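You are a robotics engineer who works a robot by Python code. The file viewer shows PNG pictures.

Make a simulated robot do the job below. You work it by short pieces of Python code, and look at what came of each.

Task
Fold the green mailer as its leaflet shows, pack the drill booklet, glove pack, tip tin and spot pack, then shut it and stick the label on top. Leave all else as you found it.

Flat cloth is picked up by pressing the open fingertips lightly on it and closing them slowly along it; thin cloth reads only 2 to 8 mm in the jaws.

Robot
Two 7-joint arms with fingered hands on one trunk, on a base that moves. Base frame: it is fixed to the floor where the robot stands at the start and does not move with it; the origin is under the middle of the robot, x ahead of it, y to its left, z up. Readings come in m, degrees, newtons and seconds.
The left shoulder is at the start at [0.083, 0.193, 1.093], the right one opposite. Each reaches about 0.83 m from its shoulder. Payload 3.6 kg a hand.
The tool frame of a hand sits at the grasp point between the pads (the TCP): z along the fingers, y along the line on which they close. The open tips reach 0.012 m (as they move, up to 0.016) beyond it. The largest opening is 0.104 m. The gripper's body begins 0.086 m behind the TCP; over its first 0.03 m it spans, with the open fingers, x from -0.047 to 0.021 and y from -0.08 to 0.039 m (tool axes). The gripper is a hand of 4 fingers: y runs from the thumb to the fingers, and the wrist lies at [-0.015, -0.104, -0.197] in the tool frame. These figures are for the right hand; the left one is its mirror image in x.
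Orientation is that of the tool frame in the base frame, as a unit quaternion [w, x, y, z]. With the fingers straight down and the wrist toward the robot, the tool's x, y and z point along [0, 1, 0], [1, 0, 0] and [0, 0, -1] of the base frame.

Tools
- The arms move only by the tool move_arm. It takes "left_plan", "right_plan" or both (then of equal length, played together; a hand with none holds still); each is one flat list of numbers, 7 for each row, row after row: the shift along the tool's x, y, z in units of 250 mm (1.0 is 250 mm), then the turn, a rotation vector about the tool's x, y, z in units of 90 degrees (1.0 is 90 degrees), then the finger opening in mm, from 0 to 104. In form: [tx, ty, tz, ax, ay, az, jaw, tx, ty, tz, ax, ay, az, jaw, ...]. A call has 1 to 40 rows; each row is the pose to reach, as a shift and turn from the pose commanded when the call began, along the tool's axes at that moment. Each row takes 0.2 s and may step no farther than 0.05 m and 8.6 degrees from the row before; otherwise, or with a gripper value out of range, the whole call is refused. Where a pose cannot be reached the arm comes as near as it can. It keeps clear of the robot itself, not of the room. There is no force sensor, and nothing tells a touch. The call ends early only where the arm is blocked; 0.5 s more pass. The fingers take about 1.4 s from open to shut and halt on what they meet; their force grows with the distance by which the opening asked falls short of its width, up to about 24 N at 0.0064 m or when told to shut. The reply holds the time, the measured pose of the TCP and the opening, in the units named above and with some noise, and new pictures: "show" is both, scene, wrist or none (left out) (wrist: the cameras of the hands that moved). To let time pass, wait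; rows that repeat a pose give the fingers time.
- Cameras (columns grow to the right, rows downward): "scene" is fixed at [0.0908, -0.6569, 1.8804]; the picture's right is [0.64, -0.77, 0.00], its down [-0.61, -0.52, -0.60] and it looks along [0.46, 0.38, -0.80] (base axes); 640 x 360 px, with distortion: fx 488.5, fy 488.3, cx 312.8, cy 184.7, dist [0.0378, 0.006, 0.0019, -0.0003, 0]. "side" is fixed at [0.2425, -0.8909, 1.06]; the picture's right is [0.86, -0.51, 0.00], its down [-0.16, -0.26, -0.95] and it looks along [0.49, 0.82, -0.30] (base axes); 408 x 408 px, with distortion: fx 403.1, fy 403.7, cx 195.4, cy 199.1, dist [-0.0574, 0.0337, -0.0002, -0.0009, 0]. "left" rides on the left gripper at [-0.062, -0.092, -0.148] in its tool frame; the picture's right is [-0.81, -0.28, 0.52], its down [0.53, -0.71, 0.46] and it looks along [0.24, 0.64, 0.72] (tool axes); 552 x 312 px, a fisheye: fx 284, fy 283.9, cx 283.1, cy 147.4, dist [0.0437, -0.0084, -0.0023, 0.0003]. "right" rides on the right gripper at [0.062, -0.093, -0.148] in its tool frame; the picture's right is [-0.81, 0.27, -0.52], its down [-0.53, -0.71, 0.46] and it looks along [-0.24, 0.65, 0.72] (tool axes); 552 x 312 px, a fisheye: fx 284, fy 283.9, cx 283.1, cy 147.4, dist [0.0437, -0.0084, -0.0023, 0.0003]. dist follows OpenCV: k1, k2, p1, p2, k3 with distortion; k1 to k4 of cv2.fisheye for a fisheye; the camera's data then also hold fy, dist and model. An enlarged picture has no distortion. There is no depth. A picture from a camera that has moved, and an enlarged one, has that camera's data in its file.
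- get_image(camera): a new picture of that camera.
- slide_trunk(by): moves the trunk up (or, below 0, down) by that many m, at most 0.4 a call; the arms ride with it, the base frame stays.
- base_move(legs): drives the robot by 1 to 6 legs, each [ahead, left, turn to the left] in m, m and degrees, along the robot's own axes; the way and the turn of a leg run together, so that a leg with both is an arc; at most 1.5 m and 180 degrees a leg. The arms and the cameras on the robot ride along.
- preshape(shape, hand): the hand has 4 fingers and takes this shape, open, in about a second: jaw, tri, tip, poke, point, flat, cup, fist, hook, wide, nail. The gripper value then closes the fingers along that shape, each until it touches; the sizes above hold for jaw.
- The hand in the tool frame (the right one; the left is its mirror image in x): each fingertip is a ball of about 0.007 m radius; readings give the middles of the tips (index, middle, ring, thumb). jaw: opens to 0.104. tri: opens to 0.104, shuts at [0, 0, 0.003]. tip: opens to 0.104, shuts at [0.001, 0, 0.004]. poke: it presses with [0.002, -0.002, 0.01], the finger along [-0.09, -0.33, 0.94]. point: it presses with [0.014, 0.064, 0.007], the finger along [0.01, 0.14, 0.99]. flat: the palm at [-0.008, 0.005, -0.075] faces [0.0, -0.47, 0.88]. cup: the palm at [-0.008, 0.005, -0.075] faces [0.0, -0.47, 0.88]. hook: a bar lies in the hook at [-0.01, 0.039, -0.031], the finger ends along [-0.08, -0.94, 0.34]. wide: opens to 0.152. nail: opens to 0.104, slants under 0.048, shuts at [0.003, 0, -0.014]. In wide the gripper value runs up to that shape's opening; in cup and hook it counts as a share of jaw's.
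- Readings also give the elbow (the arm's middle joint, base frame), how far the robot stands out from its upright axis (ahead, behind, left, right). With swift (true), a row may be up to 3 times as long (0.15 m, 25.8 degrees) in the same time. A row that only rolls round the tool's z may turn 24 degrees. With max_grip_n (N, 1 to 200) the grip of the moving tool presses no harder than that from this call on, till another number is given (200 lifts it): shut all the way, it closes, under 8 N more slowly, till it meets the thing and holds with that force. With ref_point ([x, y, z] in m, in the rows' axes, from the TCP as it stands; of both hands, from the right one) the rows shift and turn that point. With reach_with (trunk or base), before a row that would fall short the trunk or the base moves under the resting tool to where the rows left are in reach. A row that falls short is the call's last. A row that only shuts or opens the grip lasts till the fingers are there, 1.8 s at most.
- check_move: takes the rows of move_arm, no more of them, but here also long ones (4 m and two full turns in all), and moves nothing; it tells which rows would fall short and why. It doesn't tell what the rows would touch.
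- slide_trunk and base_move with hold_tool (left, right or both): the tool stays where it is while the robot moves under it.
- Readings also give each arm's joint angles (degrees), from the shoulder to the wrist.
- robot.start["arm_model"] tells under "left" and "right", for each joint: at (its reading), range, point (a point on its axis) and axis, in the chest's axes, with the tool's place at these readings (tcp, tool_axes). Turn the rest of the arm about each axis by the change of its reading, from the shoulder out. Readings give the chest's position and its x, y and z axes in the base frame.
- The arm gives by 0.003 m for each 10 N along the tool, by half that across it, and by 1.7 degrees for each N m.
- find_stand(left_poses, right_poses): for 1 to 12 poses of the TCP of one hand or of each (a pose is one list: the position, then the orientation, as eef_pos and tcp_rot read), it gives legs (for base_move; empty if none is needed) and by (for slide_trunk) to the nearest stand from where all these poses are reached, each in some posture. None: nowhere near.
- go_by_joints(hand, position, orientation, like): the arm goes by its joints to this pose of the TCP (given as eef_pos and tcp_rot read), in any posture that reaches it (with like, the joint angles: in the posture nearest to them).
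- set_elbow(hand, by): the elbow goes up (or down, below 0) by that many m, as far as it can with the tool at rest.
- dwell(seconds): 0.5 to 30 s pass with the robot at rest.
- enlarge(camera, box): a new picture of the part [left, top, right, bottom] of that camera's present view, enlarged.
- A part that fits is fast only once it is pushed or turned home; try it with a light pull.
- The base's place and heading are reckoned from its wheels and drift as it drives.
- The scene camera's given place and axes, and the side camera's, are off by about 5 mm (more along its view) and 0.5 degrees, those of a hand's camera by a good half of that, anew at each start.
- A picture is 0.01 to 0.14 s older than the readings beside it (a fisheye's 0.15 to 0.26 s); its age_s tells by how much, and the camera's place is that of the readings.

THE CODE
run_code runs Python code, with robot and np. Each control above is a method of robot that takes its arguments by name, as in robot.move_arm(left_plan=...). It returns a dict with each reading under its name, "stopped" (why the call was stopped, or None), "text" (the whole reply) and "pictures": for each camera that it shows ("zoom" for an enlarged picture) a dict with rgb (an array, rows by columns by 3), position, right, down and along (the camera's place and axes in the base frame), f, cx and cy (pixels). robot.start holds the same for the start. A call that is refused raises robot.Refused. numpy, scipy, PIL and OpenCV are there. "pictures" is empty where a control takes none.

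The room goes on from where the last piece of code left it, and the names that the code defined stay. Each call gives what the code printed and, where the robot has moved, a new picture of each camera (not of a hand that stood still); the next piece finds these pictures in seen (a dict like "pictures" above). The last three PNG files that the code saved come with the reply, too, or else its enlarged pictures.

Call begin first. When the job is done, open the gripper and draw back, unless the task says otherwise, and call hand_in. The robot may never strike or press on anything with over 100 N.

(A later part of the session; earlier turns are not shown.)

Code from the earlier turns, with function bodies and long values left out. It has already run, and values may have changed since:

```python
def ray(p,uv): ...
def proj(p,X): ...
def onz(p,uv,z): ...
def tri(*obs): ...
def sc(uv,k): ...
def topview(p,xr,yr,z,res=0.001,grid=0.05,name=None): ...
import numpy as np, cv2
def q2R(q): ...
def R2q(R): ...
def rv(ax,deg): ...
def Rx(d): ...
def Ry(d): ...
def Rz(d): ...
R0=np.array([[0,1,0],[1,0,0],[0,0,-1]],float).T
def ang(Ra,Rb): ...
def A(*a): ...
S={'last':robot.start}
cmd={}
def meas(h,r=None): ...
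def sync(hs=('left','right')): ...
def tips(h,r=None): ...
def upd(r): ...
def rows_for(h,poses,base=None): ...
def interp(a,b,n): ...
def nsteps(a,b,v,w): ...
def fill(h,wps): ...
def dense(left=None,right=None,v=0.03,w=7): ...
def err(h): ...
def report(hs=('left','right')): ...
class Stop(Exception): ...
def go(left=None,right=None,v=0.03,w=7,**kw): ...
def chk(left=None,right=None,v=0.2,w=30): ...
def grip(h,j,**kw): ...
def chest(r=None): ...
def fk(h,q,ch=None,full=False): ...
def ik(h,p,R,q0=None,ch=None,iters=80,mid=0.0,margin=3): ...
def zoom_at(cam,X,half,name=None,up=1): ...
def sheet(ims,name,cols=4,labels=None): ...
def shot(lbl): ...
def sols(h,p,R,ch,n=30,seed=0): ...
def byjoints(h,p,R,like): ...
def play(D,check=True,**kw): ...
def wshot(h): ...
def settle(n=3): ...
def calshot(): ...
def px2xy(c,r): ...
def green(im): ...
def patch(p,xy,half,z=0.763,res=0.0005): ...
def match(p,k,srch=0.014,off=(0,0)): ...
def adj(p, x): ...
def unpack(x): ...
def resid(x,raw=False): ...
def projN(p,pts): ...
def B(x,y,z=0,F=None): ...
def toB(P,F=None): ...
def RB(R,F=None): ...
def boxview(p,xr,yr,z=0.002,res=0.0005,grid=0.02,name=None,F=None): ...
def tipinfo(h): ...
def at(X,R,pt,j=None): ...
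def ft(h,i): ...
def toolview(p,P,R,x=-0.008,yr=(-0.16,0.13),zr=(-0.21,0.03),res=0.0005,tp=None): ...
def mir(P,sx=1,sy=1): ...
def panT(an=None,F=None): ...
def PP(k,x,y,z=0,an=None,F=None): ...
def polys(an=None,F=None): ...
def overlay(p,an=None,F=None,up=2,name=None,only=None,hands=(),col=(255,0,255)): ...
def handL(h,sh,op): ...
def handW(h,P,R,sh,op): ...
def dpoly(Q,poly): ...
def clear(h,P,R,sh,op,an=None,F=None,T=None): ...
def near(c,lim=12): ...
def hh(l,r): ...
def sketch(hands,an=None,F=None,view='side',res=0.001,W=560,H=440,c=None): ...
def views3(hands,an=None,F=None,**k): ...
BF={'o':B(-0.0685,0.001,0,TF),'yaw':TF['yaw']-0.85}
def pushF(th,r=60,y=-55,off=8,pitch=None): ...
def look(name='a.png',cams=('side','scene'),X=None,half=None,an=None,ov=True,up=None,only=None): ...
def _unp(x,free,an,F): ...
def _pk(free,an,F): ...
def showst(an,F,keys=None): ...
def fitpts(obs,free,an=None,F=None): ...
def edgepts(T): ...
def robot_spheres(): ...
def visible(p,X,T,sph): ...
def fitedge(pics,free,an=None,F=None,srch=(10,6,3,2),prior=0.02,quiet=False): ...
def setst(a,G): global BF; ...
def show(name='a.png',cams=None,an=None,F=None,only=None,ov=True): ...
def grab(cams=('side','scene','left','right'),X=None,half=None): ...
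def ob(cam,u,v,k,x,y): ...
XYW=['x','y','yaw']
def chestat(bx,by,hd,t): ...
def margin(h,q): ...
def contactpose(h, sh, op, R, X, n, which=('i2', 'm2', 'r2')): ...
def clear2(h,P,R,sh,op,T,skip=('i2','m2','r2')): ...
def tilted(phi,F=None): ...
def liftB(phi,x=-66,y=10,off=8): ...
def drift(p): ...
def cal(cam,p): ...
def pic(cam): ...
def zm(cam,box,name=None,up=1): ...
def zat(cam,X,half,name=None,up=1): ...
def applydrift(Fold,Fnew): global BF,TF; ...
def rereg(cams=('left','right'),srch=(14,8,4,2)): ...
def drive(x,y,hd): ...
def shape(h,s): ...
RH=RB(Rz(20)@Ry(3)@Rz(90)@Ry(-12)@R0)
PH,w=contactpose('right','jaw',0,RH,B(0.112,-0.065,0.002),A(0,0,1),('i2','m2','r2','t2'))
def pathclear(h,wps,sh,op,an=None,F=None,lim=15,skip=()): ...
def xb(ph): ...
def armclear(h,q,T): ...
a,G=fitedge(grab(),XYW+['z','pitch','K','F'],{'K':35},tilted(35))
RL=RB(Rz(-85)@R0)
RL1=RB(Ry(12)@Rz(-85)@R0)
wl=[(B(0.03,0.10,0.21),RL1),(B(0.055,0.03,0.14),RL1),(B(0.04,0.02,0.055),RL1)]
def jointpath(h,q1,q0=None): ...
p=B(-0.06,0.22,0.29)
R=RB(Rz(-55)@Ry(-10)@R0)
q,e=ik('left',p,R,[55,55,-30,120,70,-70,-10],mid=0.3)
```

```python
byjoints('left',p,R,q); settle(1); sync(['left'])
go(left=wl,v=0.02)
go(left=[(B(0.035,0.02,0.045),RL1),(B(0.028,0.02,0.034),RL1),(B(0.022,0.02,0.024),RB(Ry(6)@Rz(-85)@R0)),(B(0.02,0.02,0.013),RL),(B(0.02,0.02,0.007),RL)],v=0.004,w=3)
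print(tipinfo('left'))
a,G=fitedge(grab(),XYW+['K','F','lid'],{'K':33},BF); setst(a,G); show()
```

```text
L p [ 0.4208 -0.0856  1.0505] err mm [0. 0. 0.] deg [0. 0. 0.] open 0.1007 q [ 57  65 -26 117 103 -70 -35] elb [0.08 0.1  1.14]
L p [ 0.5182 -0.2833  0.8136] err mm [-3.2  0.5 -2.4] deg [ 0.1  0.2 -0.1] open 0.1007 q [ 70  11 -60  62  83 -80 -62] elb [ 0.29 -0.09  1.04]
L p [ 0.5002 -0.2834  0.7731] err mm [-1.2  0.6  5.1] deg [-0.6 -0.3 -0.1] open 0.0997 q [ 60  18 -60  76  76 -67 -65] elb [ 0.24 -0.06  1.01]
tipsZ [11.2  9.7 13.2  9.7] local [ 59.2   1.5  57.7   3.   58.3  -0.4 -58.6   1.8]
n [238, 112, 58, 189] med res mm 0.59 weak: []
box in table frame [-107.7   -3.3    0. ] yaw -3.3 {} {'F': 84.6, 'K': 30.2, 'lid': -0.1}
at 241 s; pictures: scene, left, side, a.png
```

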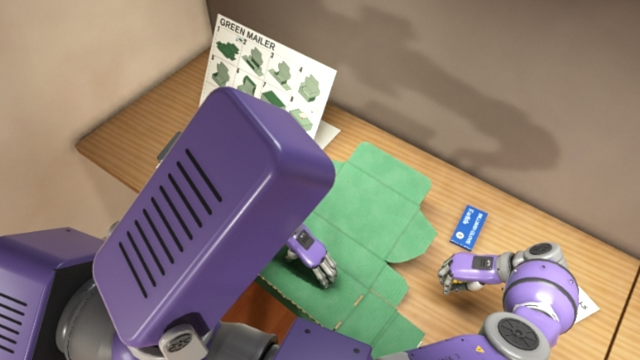

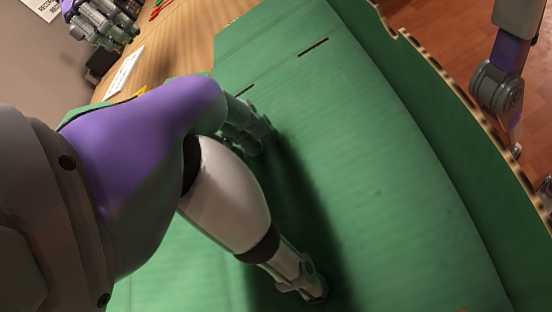

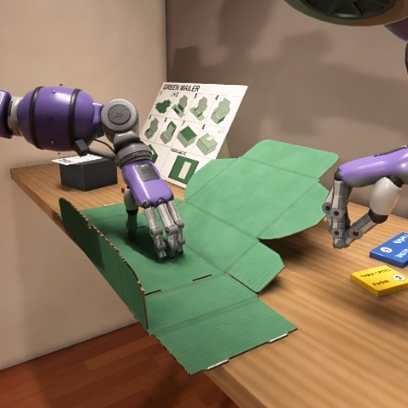

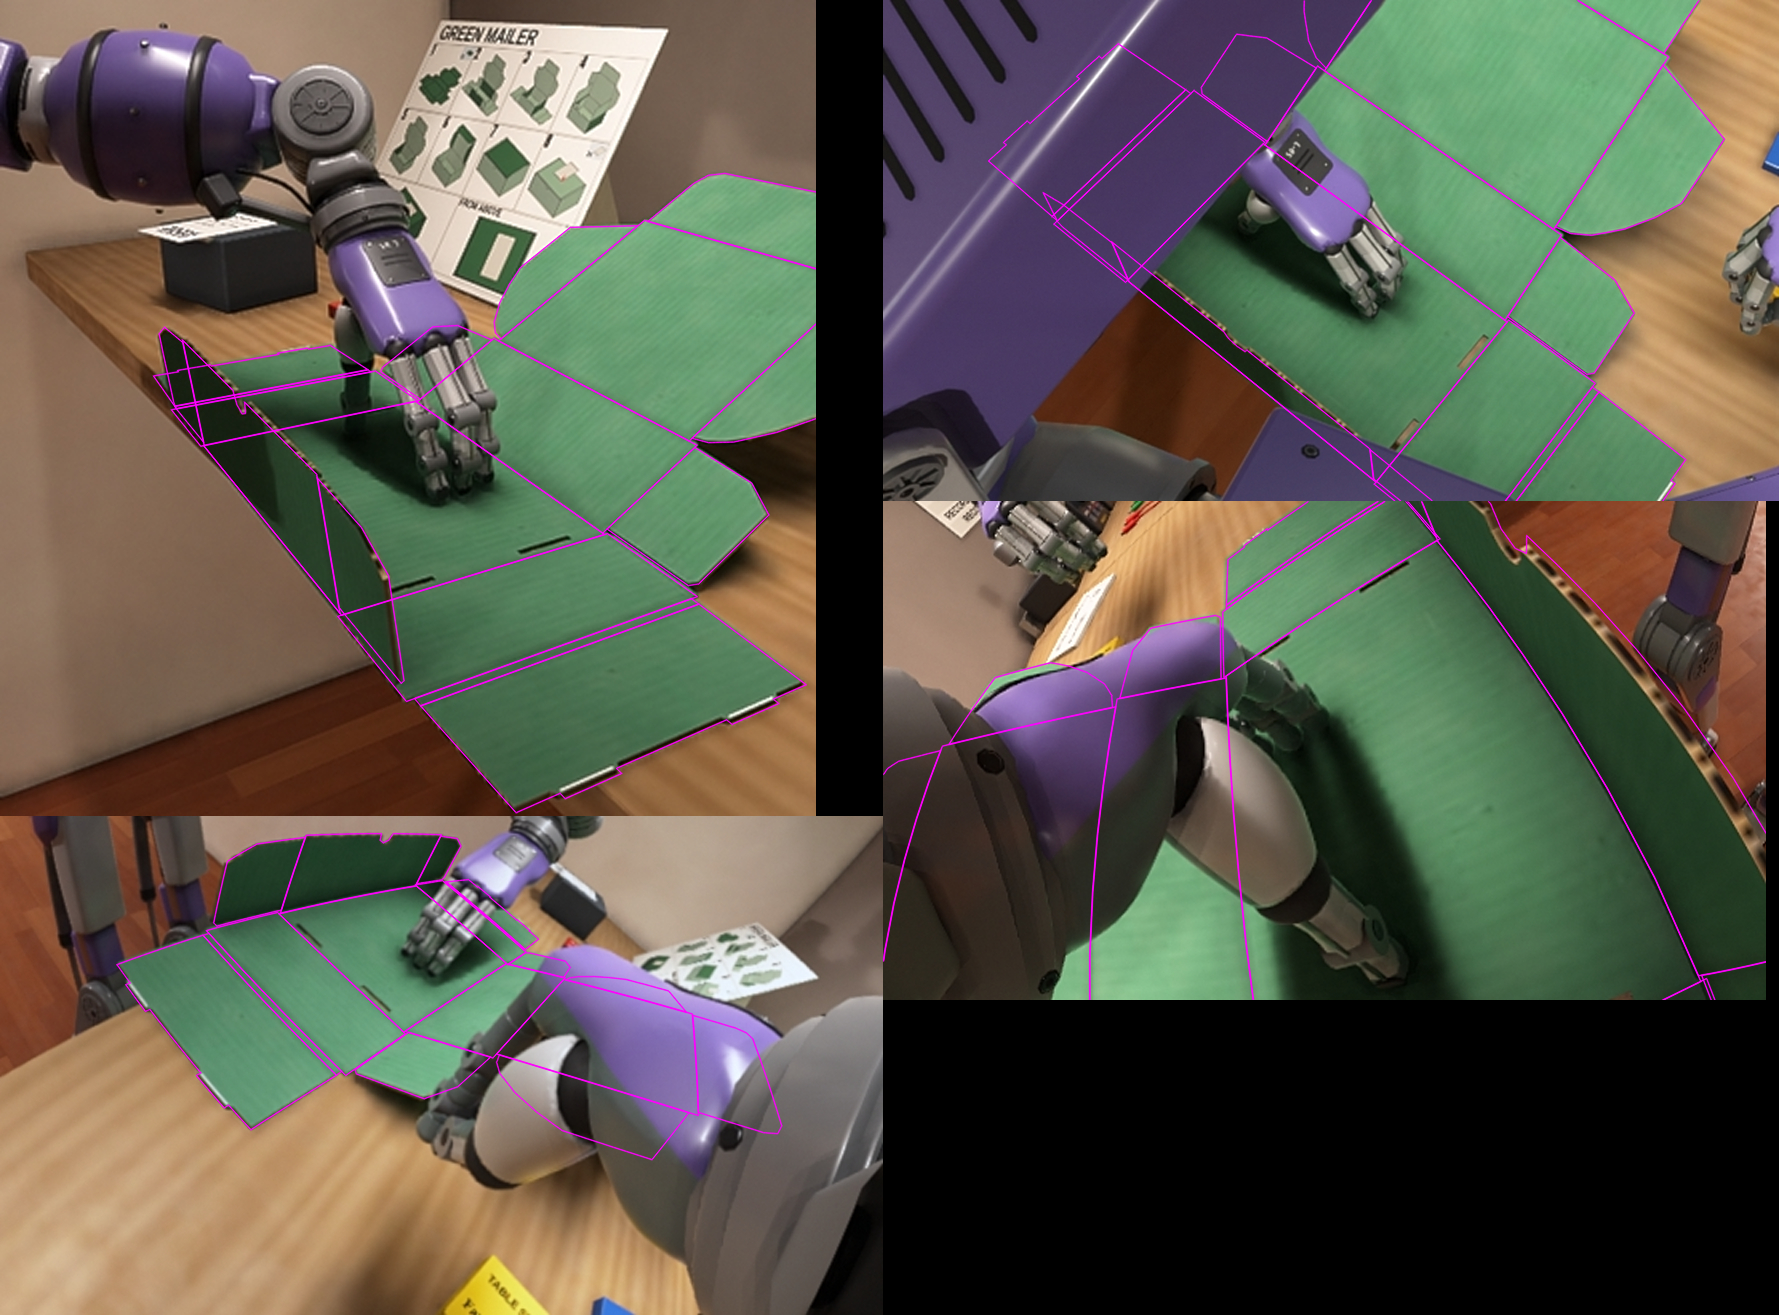

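```python
def Rr(yaw,pit,roll): return RB(Rz(yaw-90)@Ry(roll)@Rz(90)@Ry(pit)@R0)
def Rl(yaw,pit,roll): return RB(Rz(yaw+90)@Ry(roll)@Rz(-90)@Ry(pit)@R0)
qR=S['last']['right_joint angles']
for sh,op in (('flat',0),('point',0),('jaw',0)):
  for th,r_ in ((30,125),(30,150),(50,110),(70,92),(90,92)):
    T=panT({'K':th}); X=PP('lid',80.5+r_,-100,-1,{'K':th}); n=-T['K'][0][:,2]; res=[]
    for yaw in (70,80,90):
      for pit in (-50,-40,-30,-20):
        for roll in (0,20,40,60,80):
            R=Rr(yaw,pit,roll); P,w=contactpose('right',sh,op,R,X,n,('i2',) if sh=='point' else ('i2','m2','r2'))
            c=clear2('right',P,R,sh,op,T)
            if c[0]>-6:
                q,e=ik('right',P,R,qR,iters=30)
                if e<2e-3: res.append((float(c[0]),yaw,pit,roll,str(w),c[1:],int(margin('right',q)),int(q[3])))
    res.sort(reverse=True); print(sh,th,r_,len(res),res[:3])
```

```text
flat 30 125 0 []
flat 30 150 0 []
flat 50 110 0 []
flat 70 92 18 [(3.0, 80, -20, 60, 'i2', ('dR', 'i1'), 3, 23), (1.9, 90, -20, 40, 'i2', ('dR', 't1'), 8, 19), (1.9, 90, -40, 80, 'i2', ('dR', 'i0'), 3, 11)]
flat 90 92 21 [(2.8, 80, -20, 40, 'i2', ('dR', 'i1'), 3, 64), (1.9, 90, -20, 20, 'i2', ('dR', 't1'), 11, 65), (1.9, 90, -40, 60, 'i2', ('dR', 'i0'), 3, 45)]
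point 30 125 0 []
point 30 150 0 []
point 50 110 1 [(-4.4, 80, -50, 60, 'i2', ('dR', 't2'), 3, 21)]
point 70 92 11 [(-1.3, 90, -30, 40, 'i2', ('dR', 't2'), 3, 14), (-2.3, 80, -50, 40, 'i2', ('dR', 'i0'), 3, 47), (-3.4, 90, -50, 20, 'i2', ('eKR', 't1'), 3, 14)]
point 90 92 21 [(6.2, 90, -20, 40, 'i2', ('dR', 't2'), 8, 46), (3.8, 90, -30, 60, 'i2', ('dR', 't2'), 3, 22), (2.3, 80, -20, 60, 'i2', ('dR', 't2'), 3, 40)]
jaw 30 125 0 []
jaw 30 150 0 []
jaw 50 110 0 []
jaw 70 92 16 [(3.2, 90, -20, 40, 'i2', ('lid', 'i1'), 9, 27), (2.5, 90, -30, 40, 'i2', ('lid', 't2'), 3, 32), (1.9, 90, -40, 40, 'i2', ('lid', 't2'), 3, 34)]
jaw 90 92 23 [(3.2, 90, -20, 20, 'i2', ('lid', 'i1'), 15, 74), (2.5, 90, -30, 20, 'i2', ('lid', 't2'), 5, 71), (1.9, 90, -40, 20, 'i2', ('lid', 't2'), 3, 67)]
at 241 s; pictures: none, as the robot has not moved
```

```python
bx,by,bh=S['last']['robot x, y, heading']; print(S['last']['trunk travel left (down, up)'])
chlow=chestat(bx,by,bh,0.07)
def search(h,sh,op,an,k,px,py,side,yaws,pits,rolls,q0,ch=None,which=('i2','m2','r2'),minc=-3,top=4,F=None):
    T=panT(an,F); X=PP(k,px,py,side,an,F); n=side*T[k][0][:,2]; res=[]
    for yaw in yaws:
      for pit in pits:
        for roll in rolls:
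            R=(Rr if h=='right' else Rl)(yaw,pit,roll); P,w=contactpose(h,sh,op,R,X,n,which)
            c=clear2(h,P,R,sh,op,T,which)
            if c[0]>minc:
                q,e=ik(h,P,R,q0,ch,iters=30)
                if e<2e-3: res.append((float(c[0]),yaw,pit,roll,str(w),c[1:],int(margin(h,q)),int(q[3])))
    res.sort(reverse=True); print(sh,op,an,k,px,py,len(res),res[:top]); return res
for sh,op in (('flat',0),('point',0)):
  for th in (30,50,70):
    search('right',sh,op,{'K':th},'dR',240,-166,-1,(40,55,70,85),(-45,-35,-25),(0,20,40),qR,chlow,('i2',) if sh=='point' else ('i2','m2','r2'))
```

```text
[-0.465, 0.071]
flat 0 {'K': 30} dR 240 -166 0 []
flat 0 {'K': 50} dR 240 -166 5 [(-2.0, 40, -25, 0, 'i2', ('dR', 'm1'), 9, 117), (-2.1, 85, -25, 40, 'i2', ('dR', 'i1'), 5, 36), (-2.2, 85, -35, 40, 'i2', ('dR', 'i1'), 3, 42), (-2.2, 85, -45, 40, 'i2', ('dR', 'i1'), 3, 46)]
flat 0 {'K': 70} dR 240 -166 9 [(0.7, 85, -25, 40, 'i2', ('dR', 'i1'), 3, 65), (-0.4, 85, -35, 40, 'i2', ('dR', 'i1'), 3, 68), (-1.5, 85, -45, 40, 'i2', ('dR', 'i1'), 3, 71), (-2.2, 40, -25, 0, 'i2', ('dR', 'i1'), 14, 129)]
point 0 {'K': 30} dR 240 -166 8 [(0.6, 40, -25, 0, 'i2', ('dR', 'i1'), 3, 106), (-0.2, 40, -35, 0, 'i2', ('dR', 'i1'), 4, 101), (-0.5, 55, -25, 0, 'i2', ('dR', 'i1'), 3, 92), (-1.6, 55, -35, 0, 'i2', ('dR', 'i1'), 3, 86)]
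point 0 {'K': 50} dR 240 -166 8 [(-0.7, 40, -35, 0, 'i2', ('dR', 'i1'), 3, 114), (-0.9, 40, -25, 0, 'i2', ('dR', 'i1'), 3, 118), (-1.1, 85, -45, 40, 'i2', ('dR', 'i1'), 3, 42), (-1.1, 40, -45, 0, 'i2', ('dR', 'i1'), 5, 108)]
point 0 {'K': 70} dR 240 -166 10 [(4.4, 85, -25, 40, 'i2', ('dR', 'i1'), 4, 62), (3.5, 85, -35, 40, 'i2', ('dR', 'i1'), 3, 66), (2.5, 85, -45, 40, 'i2', ('dR', 'i1'), 3, 69), (1.3, 70, -25, 40, 'i2', ('dR', 'i1'), 3, 82)]
at 241 s; pictures: none, as the robot has not moved
```

```python
RL2=RB(Rz(-52)@R0); PL2,_=contactpose('left','jaw',100,RL2,B(0.030,-0.045,0.0025),A(0,0,1),('m2',))
print(toB(PL2),[ (k,near(clear('left',PL2,RL2,'jaw',100,{'K':k,'lid':10}),15)) for k in (90,100,105)])
idxP=A(0.014,0.063,0.0)
def liftK(th):
    s=np.clip((th-30)/22,0,1); an={'K':th,'lid':9*s,'dR':10*s}
    yaw=np.interp(th,[30,55,80,100],[55,60,78,80]); pit=np.interp(th,[30,55,80,100],[-38,-38,-30,-22]); roll=np.interp(th,[30,50,75,100],[0,8,30,20])
    R=Rr(yaw,pit,roll); X=PP('dR',np.interp(th,[30,100],[235,215]),-150,-10,an); return at(X,R,idxP),an
for th in (30,40,52,65,80,90,100):
    (P,R,_),an=liftK(th); q,e=ik('right',P,R,[60,40,-50,70,80,-60,-30],mid=0.2); print(th,near(clear('right',P,R,'point',0,an)),np.round(q),round(e,4),armclear('right',q,panT(an)))
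report()
```

```text
[-0.0137 -0.007   0.0135] [(90, 'base:0(m2) table:2(m2)'), (100, 'base:0(m2) table:2(m2)'), (105, 'base:0(m2) K:13(r0) lid:7(palm) tuck:12(wrist) table:2(m2)')]
30 dR:-8(i2) [ 31.  22.  12.  65.  98. -56. -92.] 0.0 (77, 'table')
40 dR:-9(i2) [ 26.  25.  11.  74. 100. -57. -82.] 0.0 (103, 'table')
52 dR:-9(i1) [ 21.  28.  12.  82. 102. -58. -73.] 0.0 (119, 'table')
65 dR:-2(i0) [ 23.  34.   8.  80. 106. -68. -63.] 0.0 (136, 'table')
80 dR:2(i2) [ 28.  41.  -1.  76. 111. -79. -60.] 0.0 (155, 'table')
90 dR:2(i2) [ 24.  45.  -2.  84. 111. -75. -60.] 0.0 (171, 'table')
100 dR:2(i2) [ 20.  49.  -4.  92. 110. -71. -60.] 0.0 (174, 'dR')
L p [ 0.5002 -0.2834  0.7731] err mm [-1.2  0.6  5.1] deg [-0.6 -0.3 -0.1] open 0.0997 q [ 60  18 -60  76  76 -67 -65] elb [ 0.24 -0.06  1.01]
R p [ 0.64   -0.5804  0.8552] err mm [-1.9  0.9  0.6] deg [ 0.2  0.  -0.1] open 0.0 q [  85   52  -88   43  140  -85 -114] elb [ 0.45 -0.72  1.14]
at 241 s; pictures: none, as the robot has not moved
```

```python
go(left=[(cmd['left'][0]+[0,0,0.010],)],v=0.004,quiet=True)
go(left=[(PL2+[0,0,0.004],RL2)],v=0.008,w=5)
go(left=[(PL2+[0,0,-0.0075],RL2)],v=0.003); print(tipinfo('left'))
shape('right','point')
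(P,R,_),an=liftK(30); P=P+[0,0,-0.016]; back=R@A(0,0.3,0.95); back[2]=0; back/=np.linalg.norm(back)
wr=[(P-back*0.09+[0,0,0.03],R),(P-back*0.06+[0,0,0.0],R),(P,R)]
pathclear('right',wr,'point',0)
go(right=wr,v=0.015)
a,G=fitedge(grab(X=B(0.1,-0.05,0.06)),XYW+['K','F','lid','dR']); setst(a,G); show()
```

```text
L p [ 0.4661 -0.3103  0.7791] err mm [-2.3  0.4  0.6] deg [ 0.   0.3 -0.5] open 0.1015 q [ 48  24 -59 100  45 -58 -16] elb [ 0.18 -0.05  0.98]
L p [ 0.4677 -0.3108  0.773 ] err mm [-0.7 -0.1  6. ] deg [-0.7 -0.7 -0.5] open 0.1 q [ 48  24 -59  99  45 -56 -17] elb [ 0.18 -0.05  0.98]
tipsZ [11.5  8.7 13.5  9.2] local [ 59.2   1.5  58.2   4.4  58.3  -0.4 -58.6   1.8]
right min clearance (np.float64(-9.5), 'dR', 'i1') at 17 of 18
R p [ 0.6863 -0.5013  0.7782] err mm [1.  0.  2.2] deg [0.  0.1 0.1] open 0.0963 q [  33   39  -19   60  138  -41 -107] elb [ 0.33 -0.71  1.  ]
n [14, 106, 87, 126] med res mm 0.35 weak: []
box in table frame [-106.4   -2.1    0. ] yaw 2.3 {} {'F': 84.1, 'K': 32.3, 'lid': -1.5, 'dR': 0.3}
at 252 s; pictures: scene, right, left, side, a.png
```

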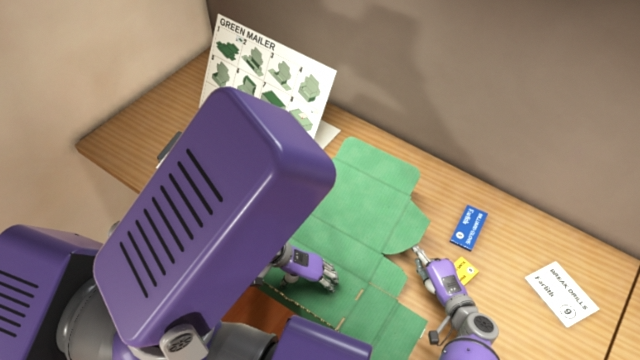

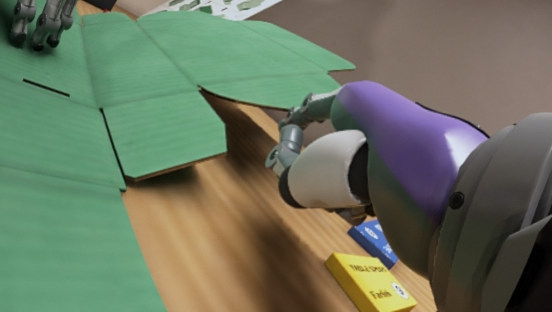

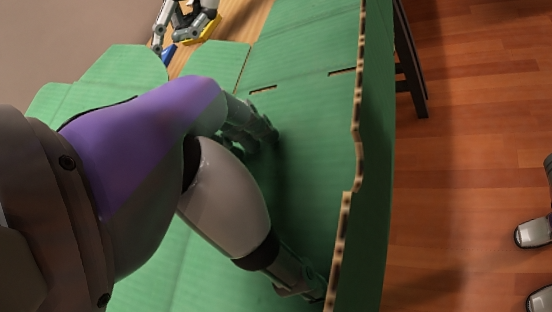

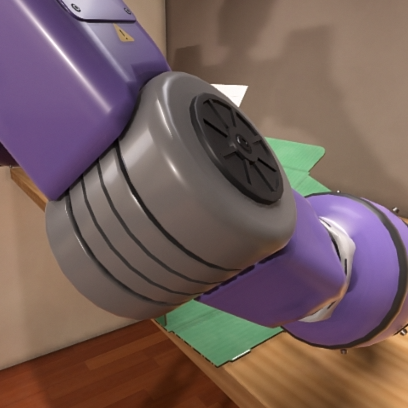

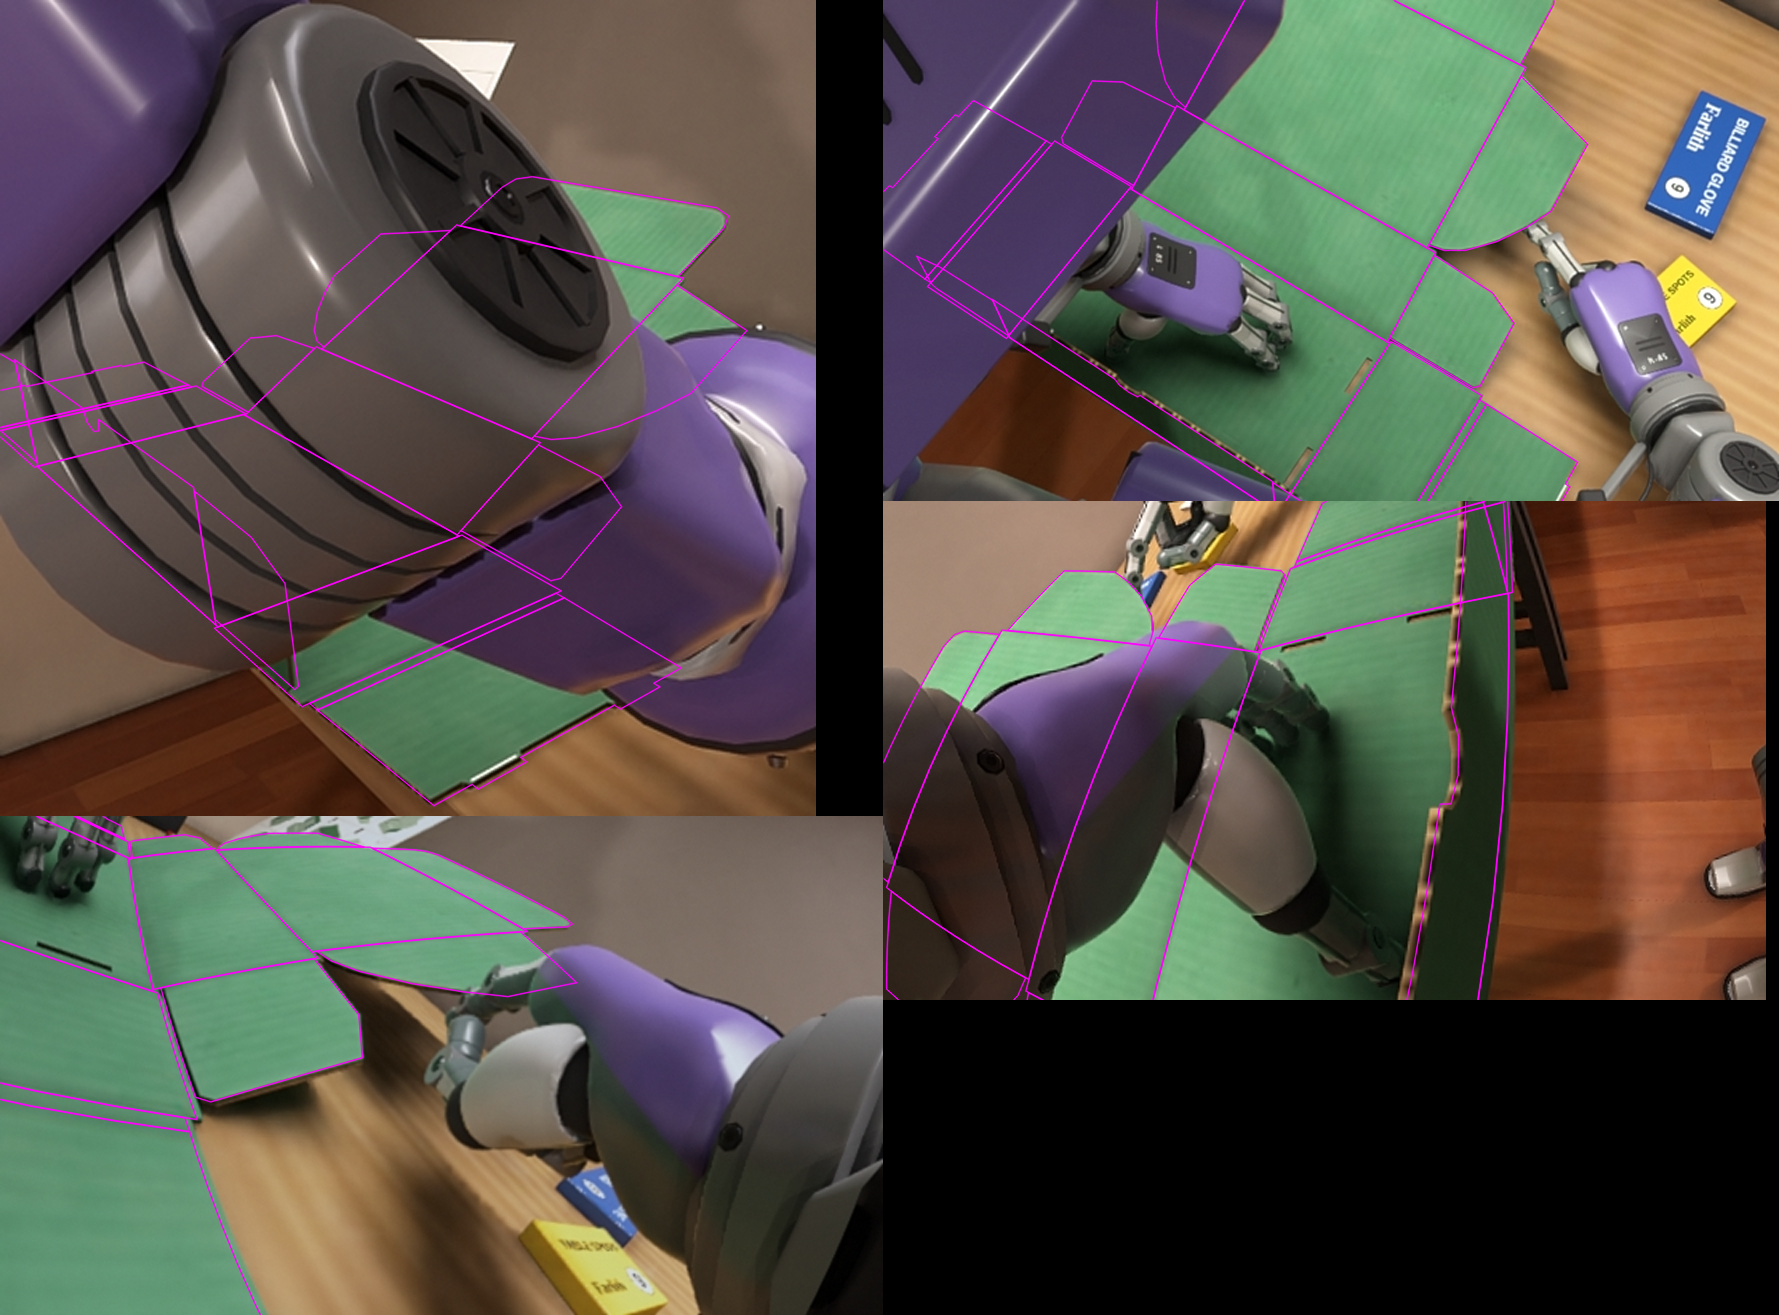

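```python
print(toB(tips('right')[0])*1000, toB(tips('left'))*1000, near(clear('right',*meas('right'),'point',0)))
(P,R,_),an=liftK(30)
go(right=[(cmd['right'][0]+[0,0,-0.010],),(P+[0,0,-0.026],R)],v=0.006)
for th in (30,38,46,55):
    go(right=[liftK(th)[0]],v=0.006,quiet=True)
    print(th,np.round(err('right')[0],1),S['last']['right_fingertips'][0],'| L',np.round(err('left')[0],1))
a,G=fitedge(grab(X=B(0.1,-0.05,0.08)),XYW+['K','lid','dR'],liftK(55)[1]); show(an=a,F=G)
```

```text
[ 202.5412 -173.3591   54.7593] [[ 11.462  -59.078   10.9361]
 [ 28.7298 -52.9217   8.9479]
 [ 39.0268 -40.7378  12.8981]
 [-46.7575  44.9611   8.7388]] dR:-2(i1)
R p [ 0.7055 -0.48    0.7675] err mm [ 0.6 -0.7  1.5] deg [ 0.   0.  -0.2] open 0.0 q [  45   33  -22   43  134  -52 -111] elb [ 0.37 -0.67  1.  ]
30 [ 0.   1.1 -0.2] [0.0142, 0.0619, -0.0008] | L [-0.3 -1.   5.9]
38 [-1.6  0.7 -0.4] [0.014, 0.0635, -0.0013] | L [-0.5 -0.8  6.2]
46 [-0.1  0.9 -0.2] [0.0139, 0.0622, -0.0001] | L [-0.6 -0.5  6.2]
55 [-0.1 -0.7  1. ] [0.0138, 0.0625, 0.0002] | L [-0.2 -0.7  5.5]
n [87, 115, 100, 177] med res mm 0.50 weak: []
box in table frame [-108.9   -0.5    0. ] yaw 3.6 {} {'F': 84.1, 'K': 61.9, 'lid': 3.6, 'dR': 12.3}
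at 263 s; pictures: scene, right, left, side, a.png
```

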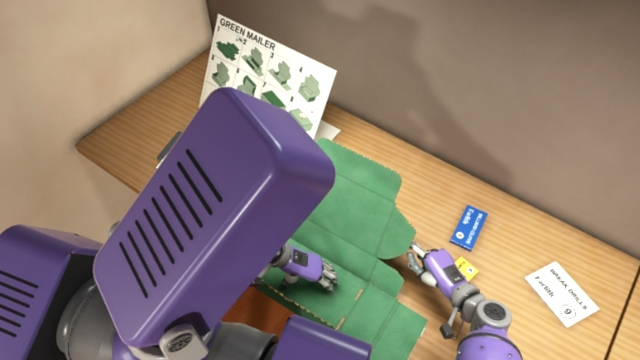

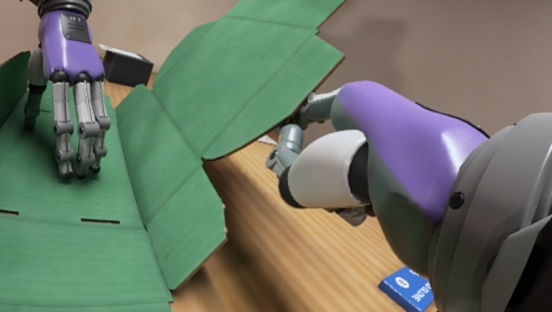

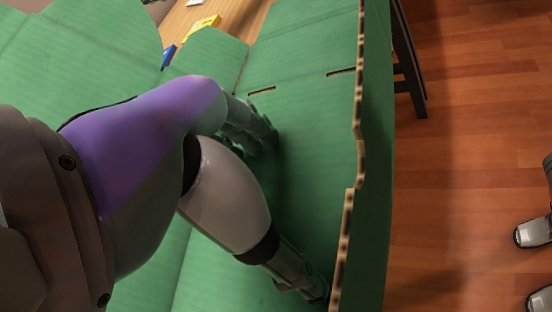

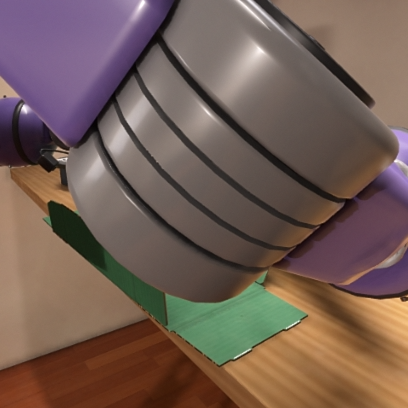

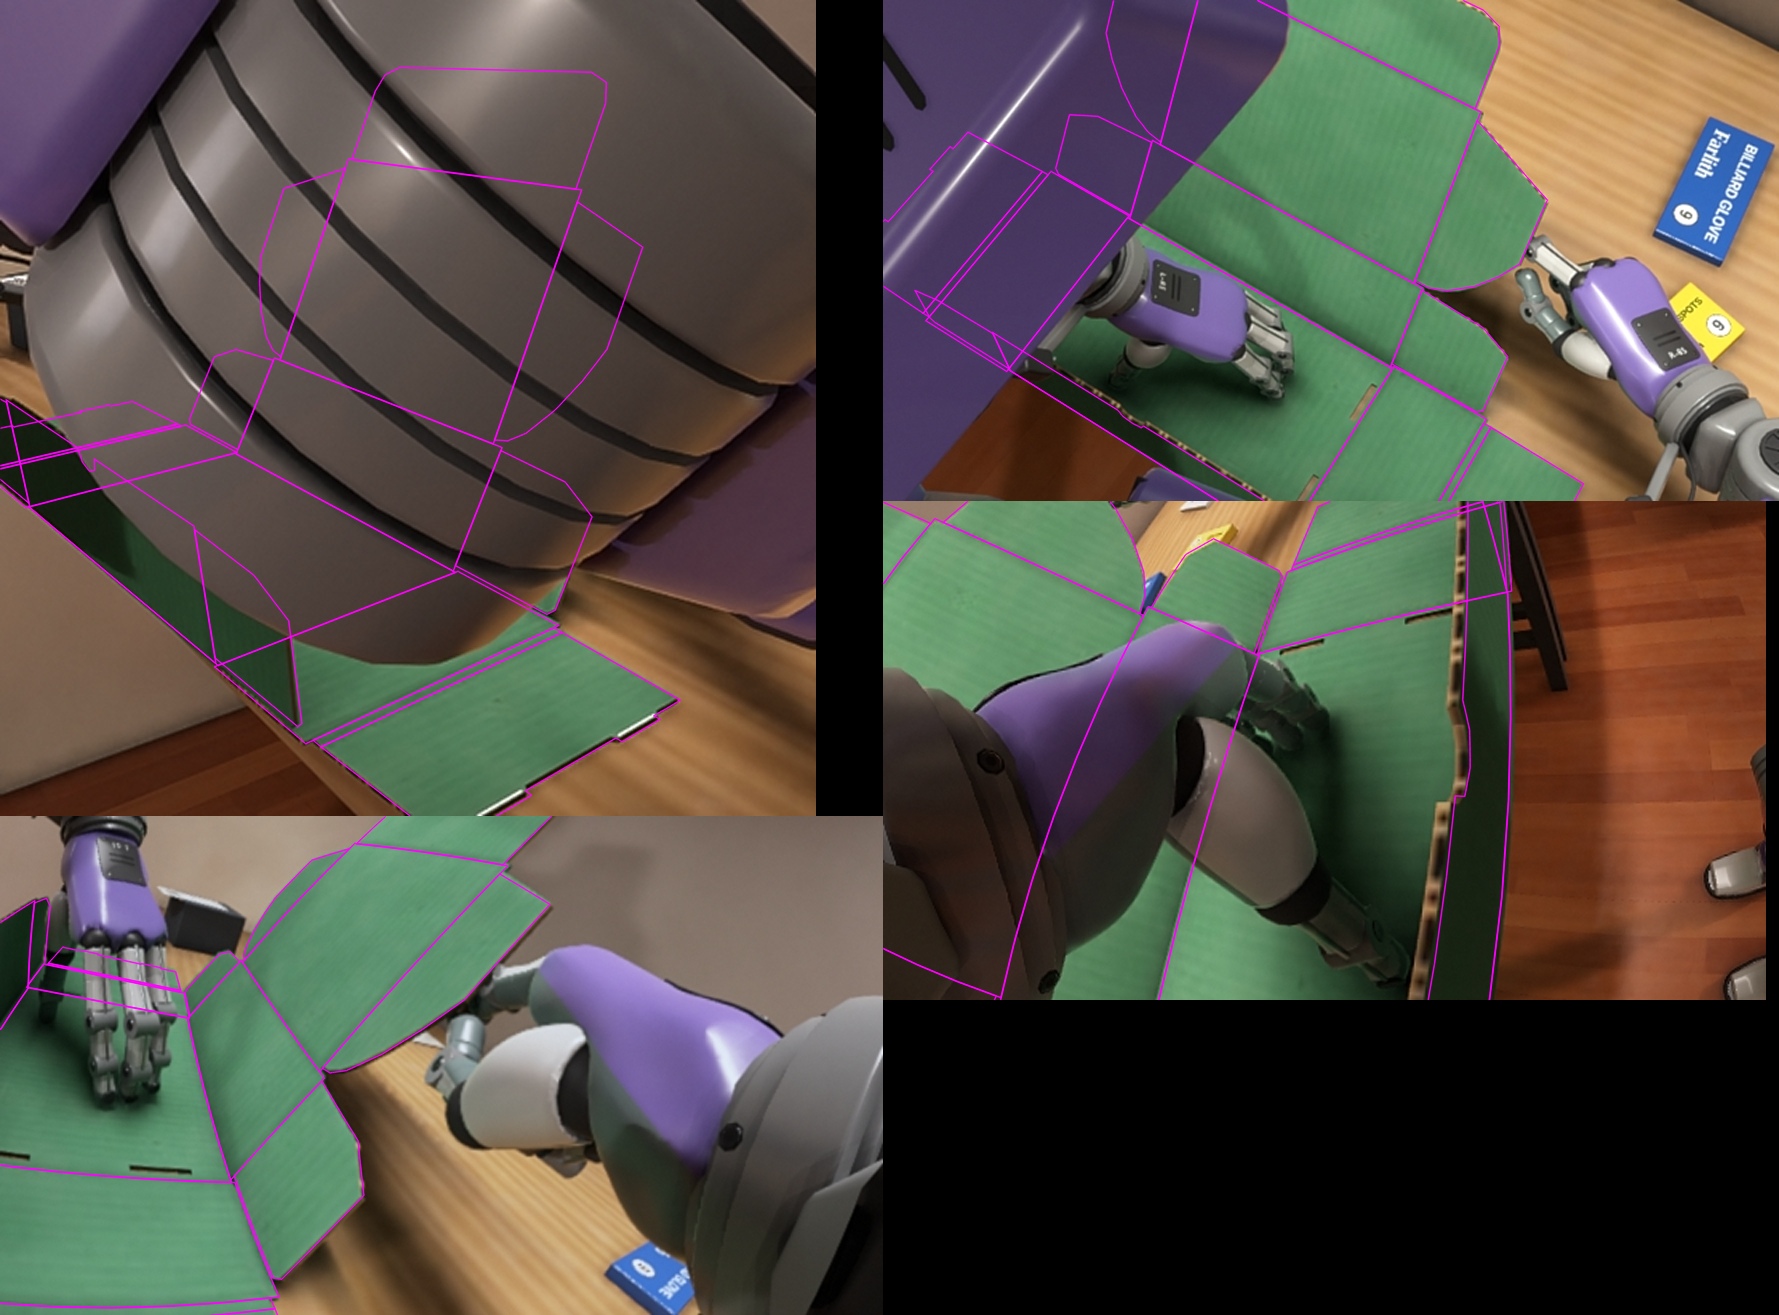

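```python
setst({'K':62,'lid':0,'dR':0},G)
def liftK2(th):
    u=np.clip((th-64)/20,0,1); an={'K':th,'lid':3,'dR':10*(1-u)}
    R=Rr(np.interp(th,[64,84,100],[66,86,88]),np.interp(th,[64,84,100],[-35,-26,-20]),np.interp(th,[64,84,100],[18,38,32]))
    y=-150+45*u; X=PP('dR' if y<-114.5 else 'lid',228-38*u,y,-9,an); return at(X,R,idxP),an
for th in (66,72,78,84,92,100):
    (P,R,_),an=liftK2(th); q,e=ik('right',P,R,mid=0.1); print(th,near(clear('right',P,R,'point',0,an)),np.round(q),round(e,4),'| L',near(clear('left',*meas('left'),'jaw',100,an),15))
go(right=[liftK2(th)[0] for th in (66,72,78,84,91,97)],v=0.006)
print(err('left'))
a,G=fitedge(grab(X=B(0.07,-0.05,0.1)),XYW+['K','lid','dR'],liftK2(97)[1]); show(an=a,F=G)
```

```text
66 dR:-6(i0) [ 37.  39.  -9.  68. 114. -70. -71.] 0.0 | L base:-1(t2) table:1(t2)
72 lid:11(i2) dR:-8(t2) [ 44.  39. -17.  61. 115. -77. -69.] 0.0 | L base:-1(t2) table:1(t2)
78 lid:2(i2) dR:-6(t2) [ 52.  38. -25.  52. 116. -84. -68.] 0.0 | L base:-1(t2) table:1(t2)
84 lid:1(i2) dR:-0(t2) [ 62.  33. -34.  38. 115. -93. -70.] 0.0 | L base:-1(t2) table:1(t2)
92 lid:1(i2) dR:4(t1) [ 59.  37. -37.  49. 116. -90. -68.] 0.0 | L base:-1(t2) table:1(t2)
100 lid:1(i2) dR:6(i2) [ 57.  41. -39.  57. 116. -87. -66.] 0.0 | L base:-1(t2) table:1(t2)
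R p [ 0.5713 -0.4536  0.8456] err mm [-0.4  0.8  0.1] deg [ 0.2  0.  -0.3] open 0.0 q [ 61  42 -48  54 124 -84 -69] elb [ 0.42 -0.69  1.06]
(array([ 0.0407, -0.6813,  5.9   ]), array([-0.6779, -0.8417, -0.3694]))
n [227, 122, 89, 137] med res mm 0.49 weak: []
box in table frame [-108.    -0.2    0. ] yaw 3.3 {} {'F': 84.1, 'K': 95.5, 'lid': 5.2, 'dR': 5.6}
at 266 s; pictures: scene, right, side, a.png
```

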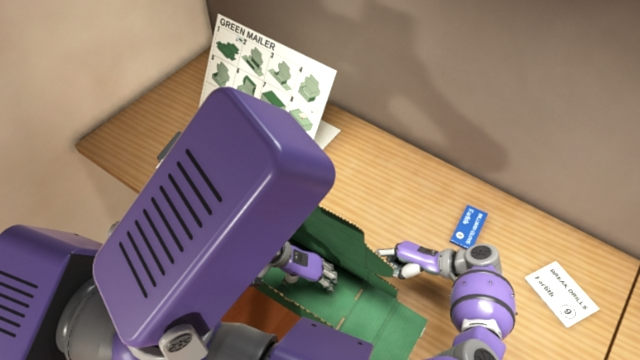

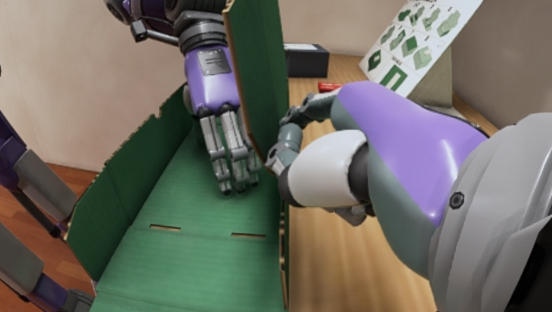

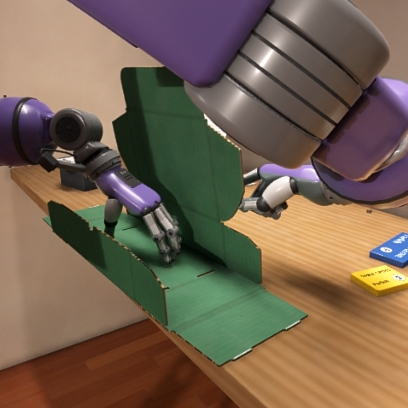

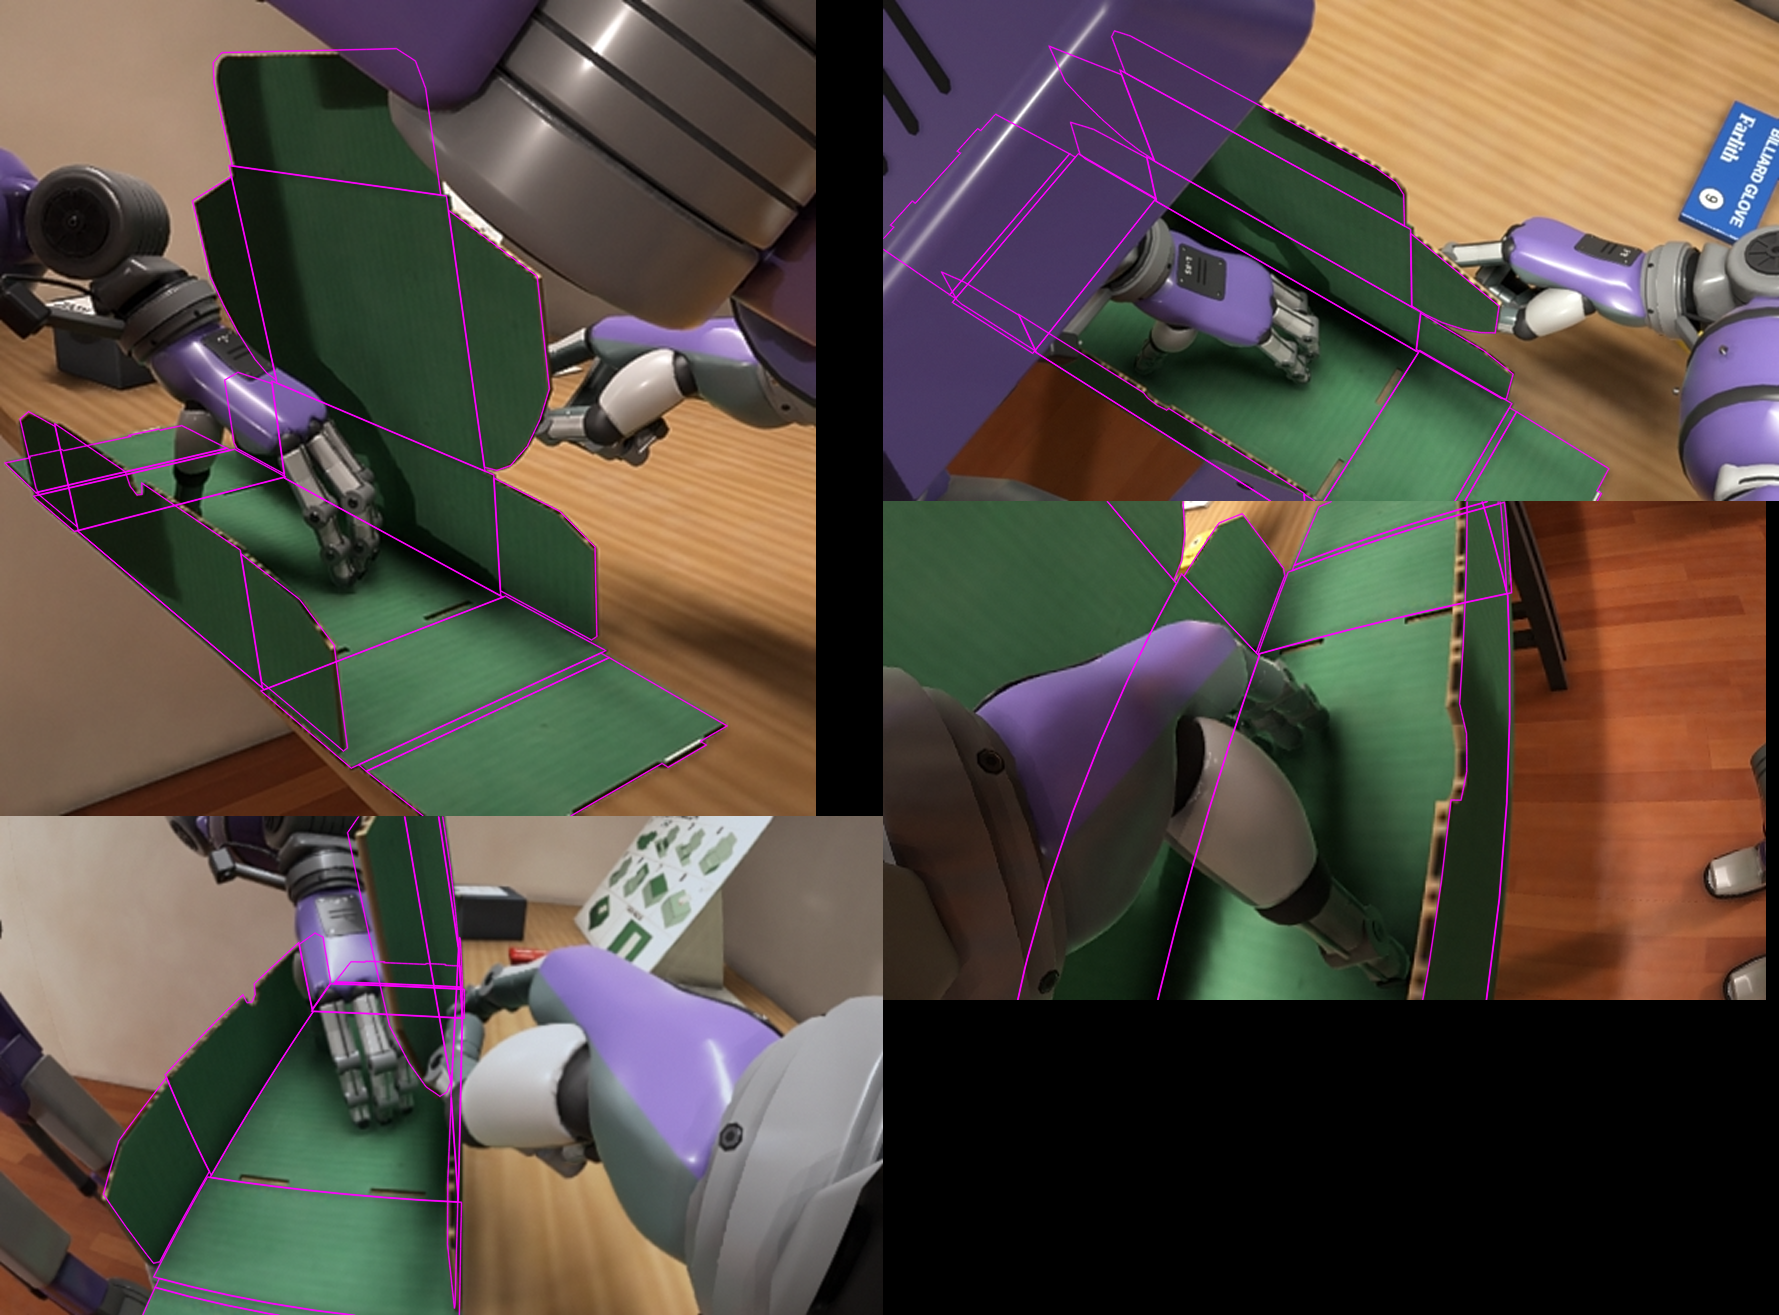

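```python
setst({},G)
go(right=[liftK2(th)[0] for th in (90,84)],v=0.008)
P,R,_=liftK2(84)[0]
go(right=[(P+[0.025,-0.03,-0.008],R),(P+[0.04,-0.09,-0.01],R)],v=0.006)
a,G=fitedge(grab(X=B(0.07,-0.05,0.1)),XYW+['K','lid','dR','F'],{'K':62},srch=(16,10,6,3,2)); setst(a,G); show()
T138=panT({'K':138,'lid':4}); T0=panT(); res=[]
for yaw in (-45,-30,-15,0):
  for pit in (-30,-20,-10,0):
    for fx in (-0.035,-0.025,-0.015,-0.005):
      for fy in (0.0,0.04,0.08):
        R=RB(Rz(yaw)@Ry(pit)@R0); P,w=contactpose('left','jaw',104,R,B(fx,fy,0.0025),A(0,0,1))
        c=min(clear2('left',P,R,'jaw',104,T) for T in (T0,T138))
        if c[0]>2:
            q,e=ik('left',P,R,[30,30,-40,110,20,-50,0],iters=30)
            if e<2e-3: res.append((fx,float(c[0]),yaw,pit,fy,str(w),c[1:],int(margin('left',q)),armclear('left',q,T138)))
res.sort(reverse=True)
for r_ in res[:25]: print(r_)
```

```text
R p [ 0.59   -0.4481  0.8419] err mm [0.5 1.7 1.5] deg [ 0.3 -0.2  0. ] open 0.0964 q [ 64  36 -47  39 126 -89 -72] elb [ 0.43 -0.66  1.06]
right hand would fall short: row 5, 6, 7, 8, 9, 10, 11, 12, 13, 14, 15, 16, 17, 18 (row 5: the arm is stretched; short by 0.004 m and 0.0 degrees; the last pose is in reach with the trunk moved by -0.15 m; with reach_with the robot looks for a place from which the rows are in reach)
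right fingertips at the last pose, as now bent (base frame): [[0.632, -0.483, 0.861], [0.668, -0.568, 0.863], [0.682, -0.573, 0.856], [0.639, -0.522, 0.871]]
Traceback (most recent call last):
  File "code56", line 5, in <module>
    go(right=[(P+[0.025,-0.03,-0.008],R),(P+[0.04,-0.09,-0.01],R)],v=0.006)
    ~~^^^^^^^^^^^^^^^^^^^^^^^^^^^^^^^^^^^^^^^^^^^^^^^^^^^^^^^^^^^^^^^^^^^^^
  File "code13", line 8, in play
    print(r['text']); raise Stop('reach')
                      ^^^^^^^^^^^^^^^^^^^
Stop: reach
at 268 s; pictures: scene, right, side
```

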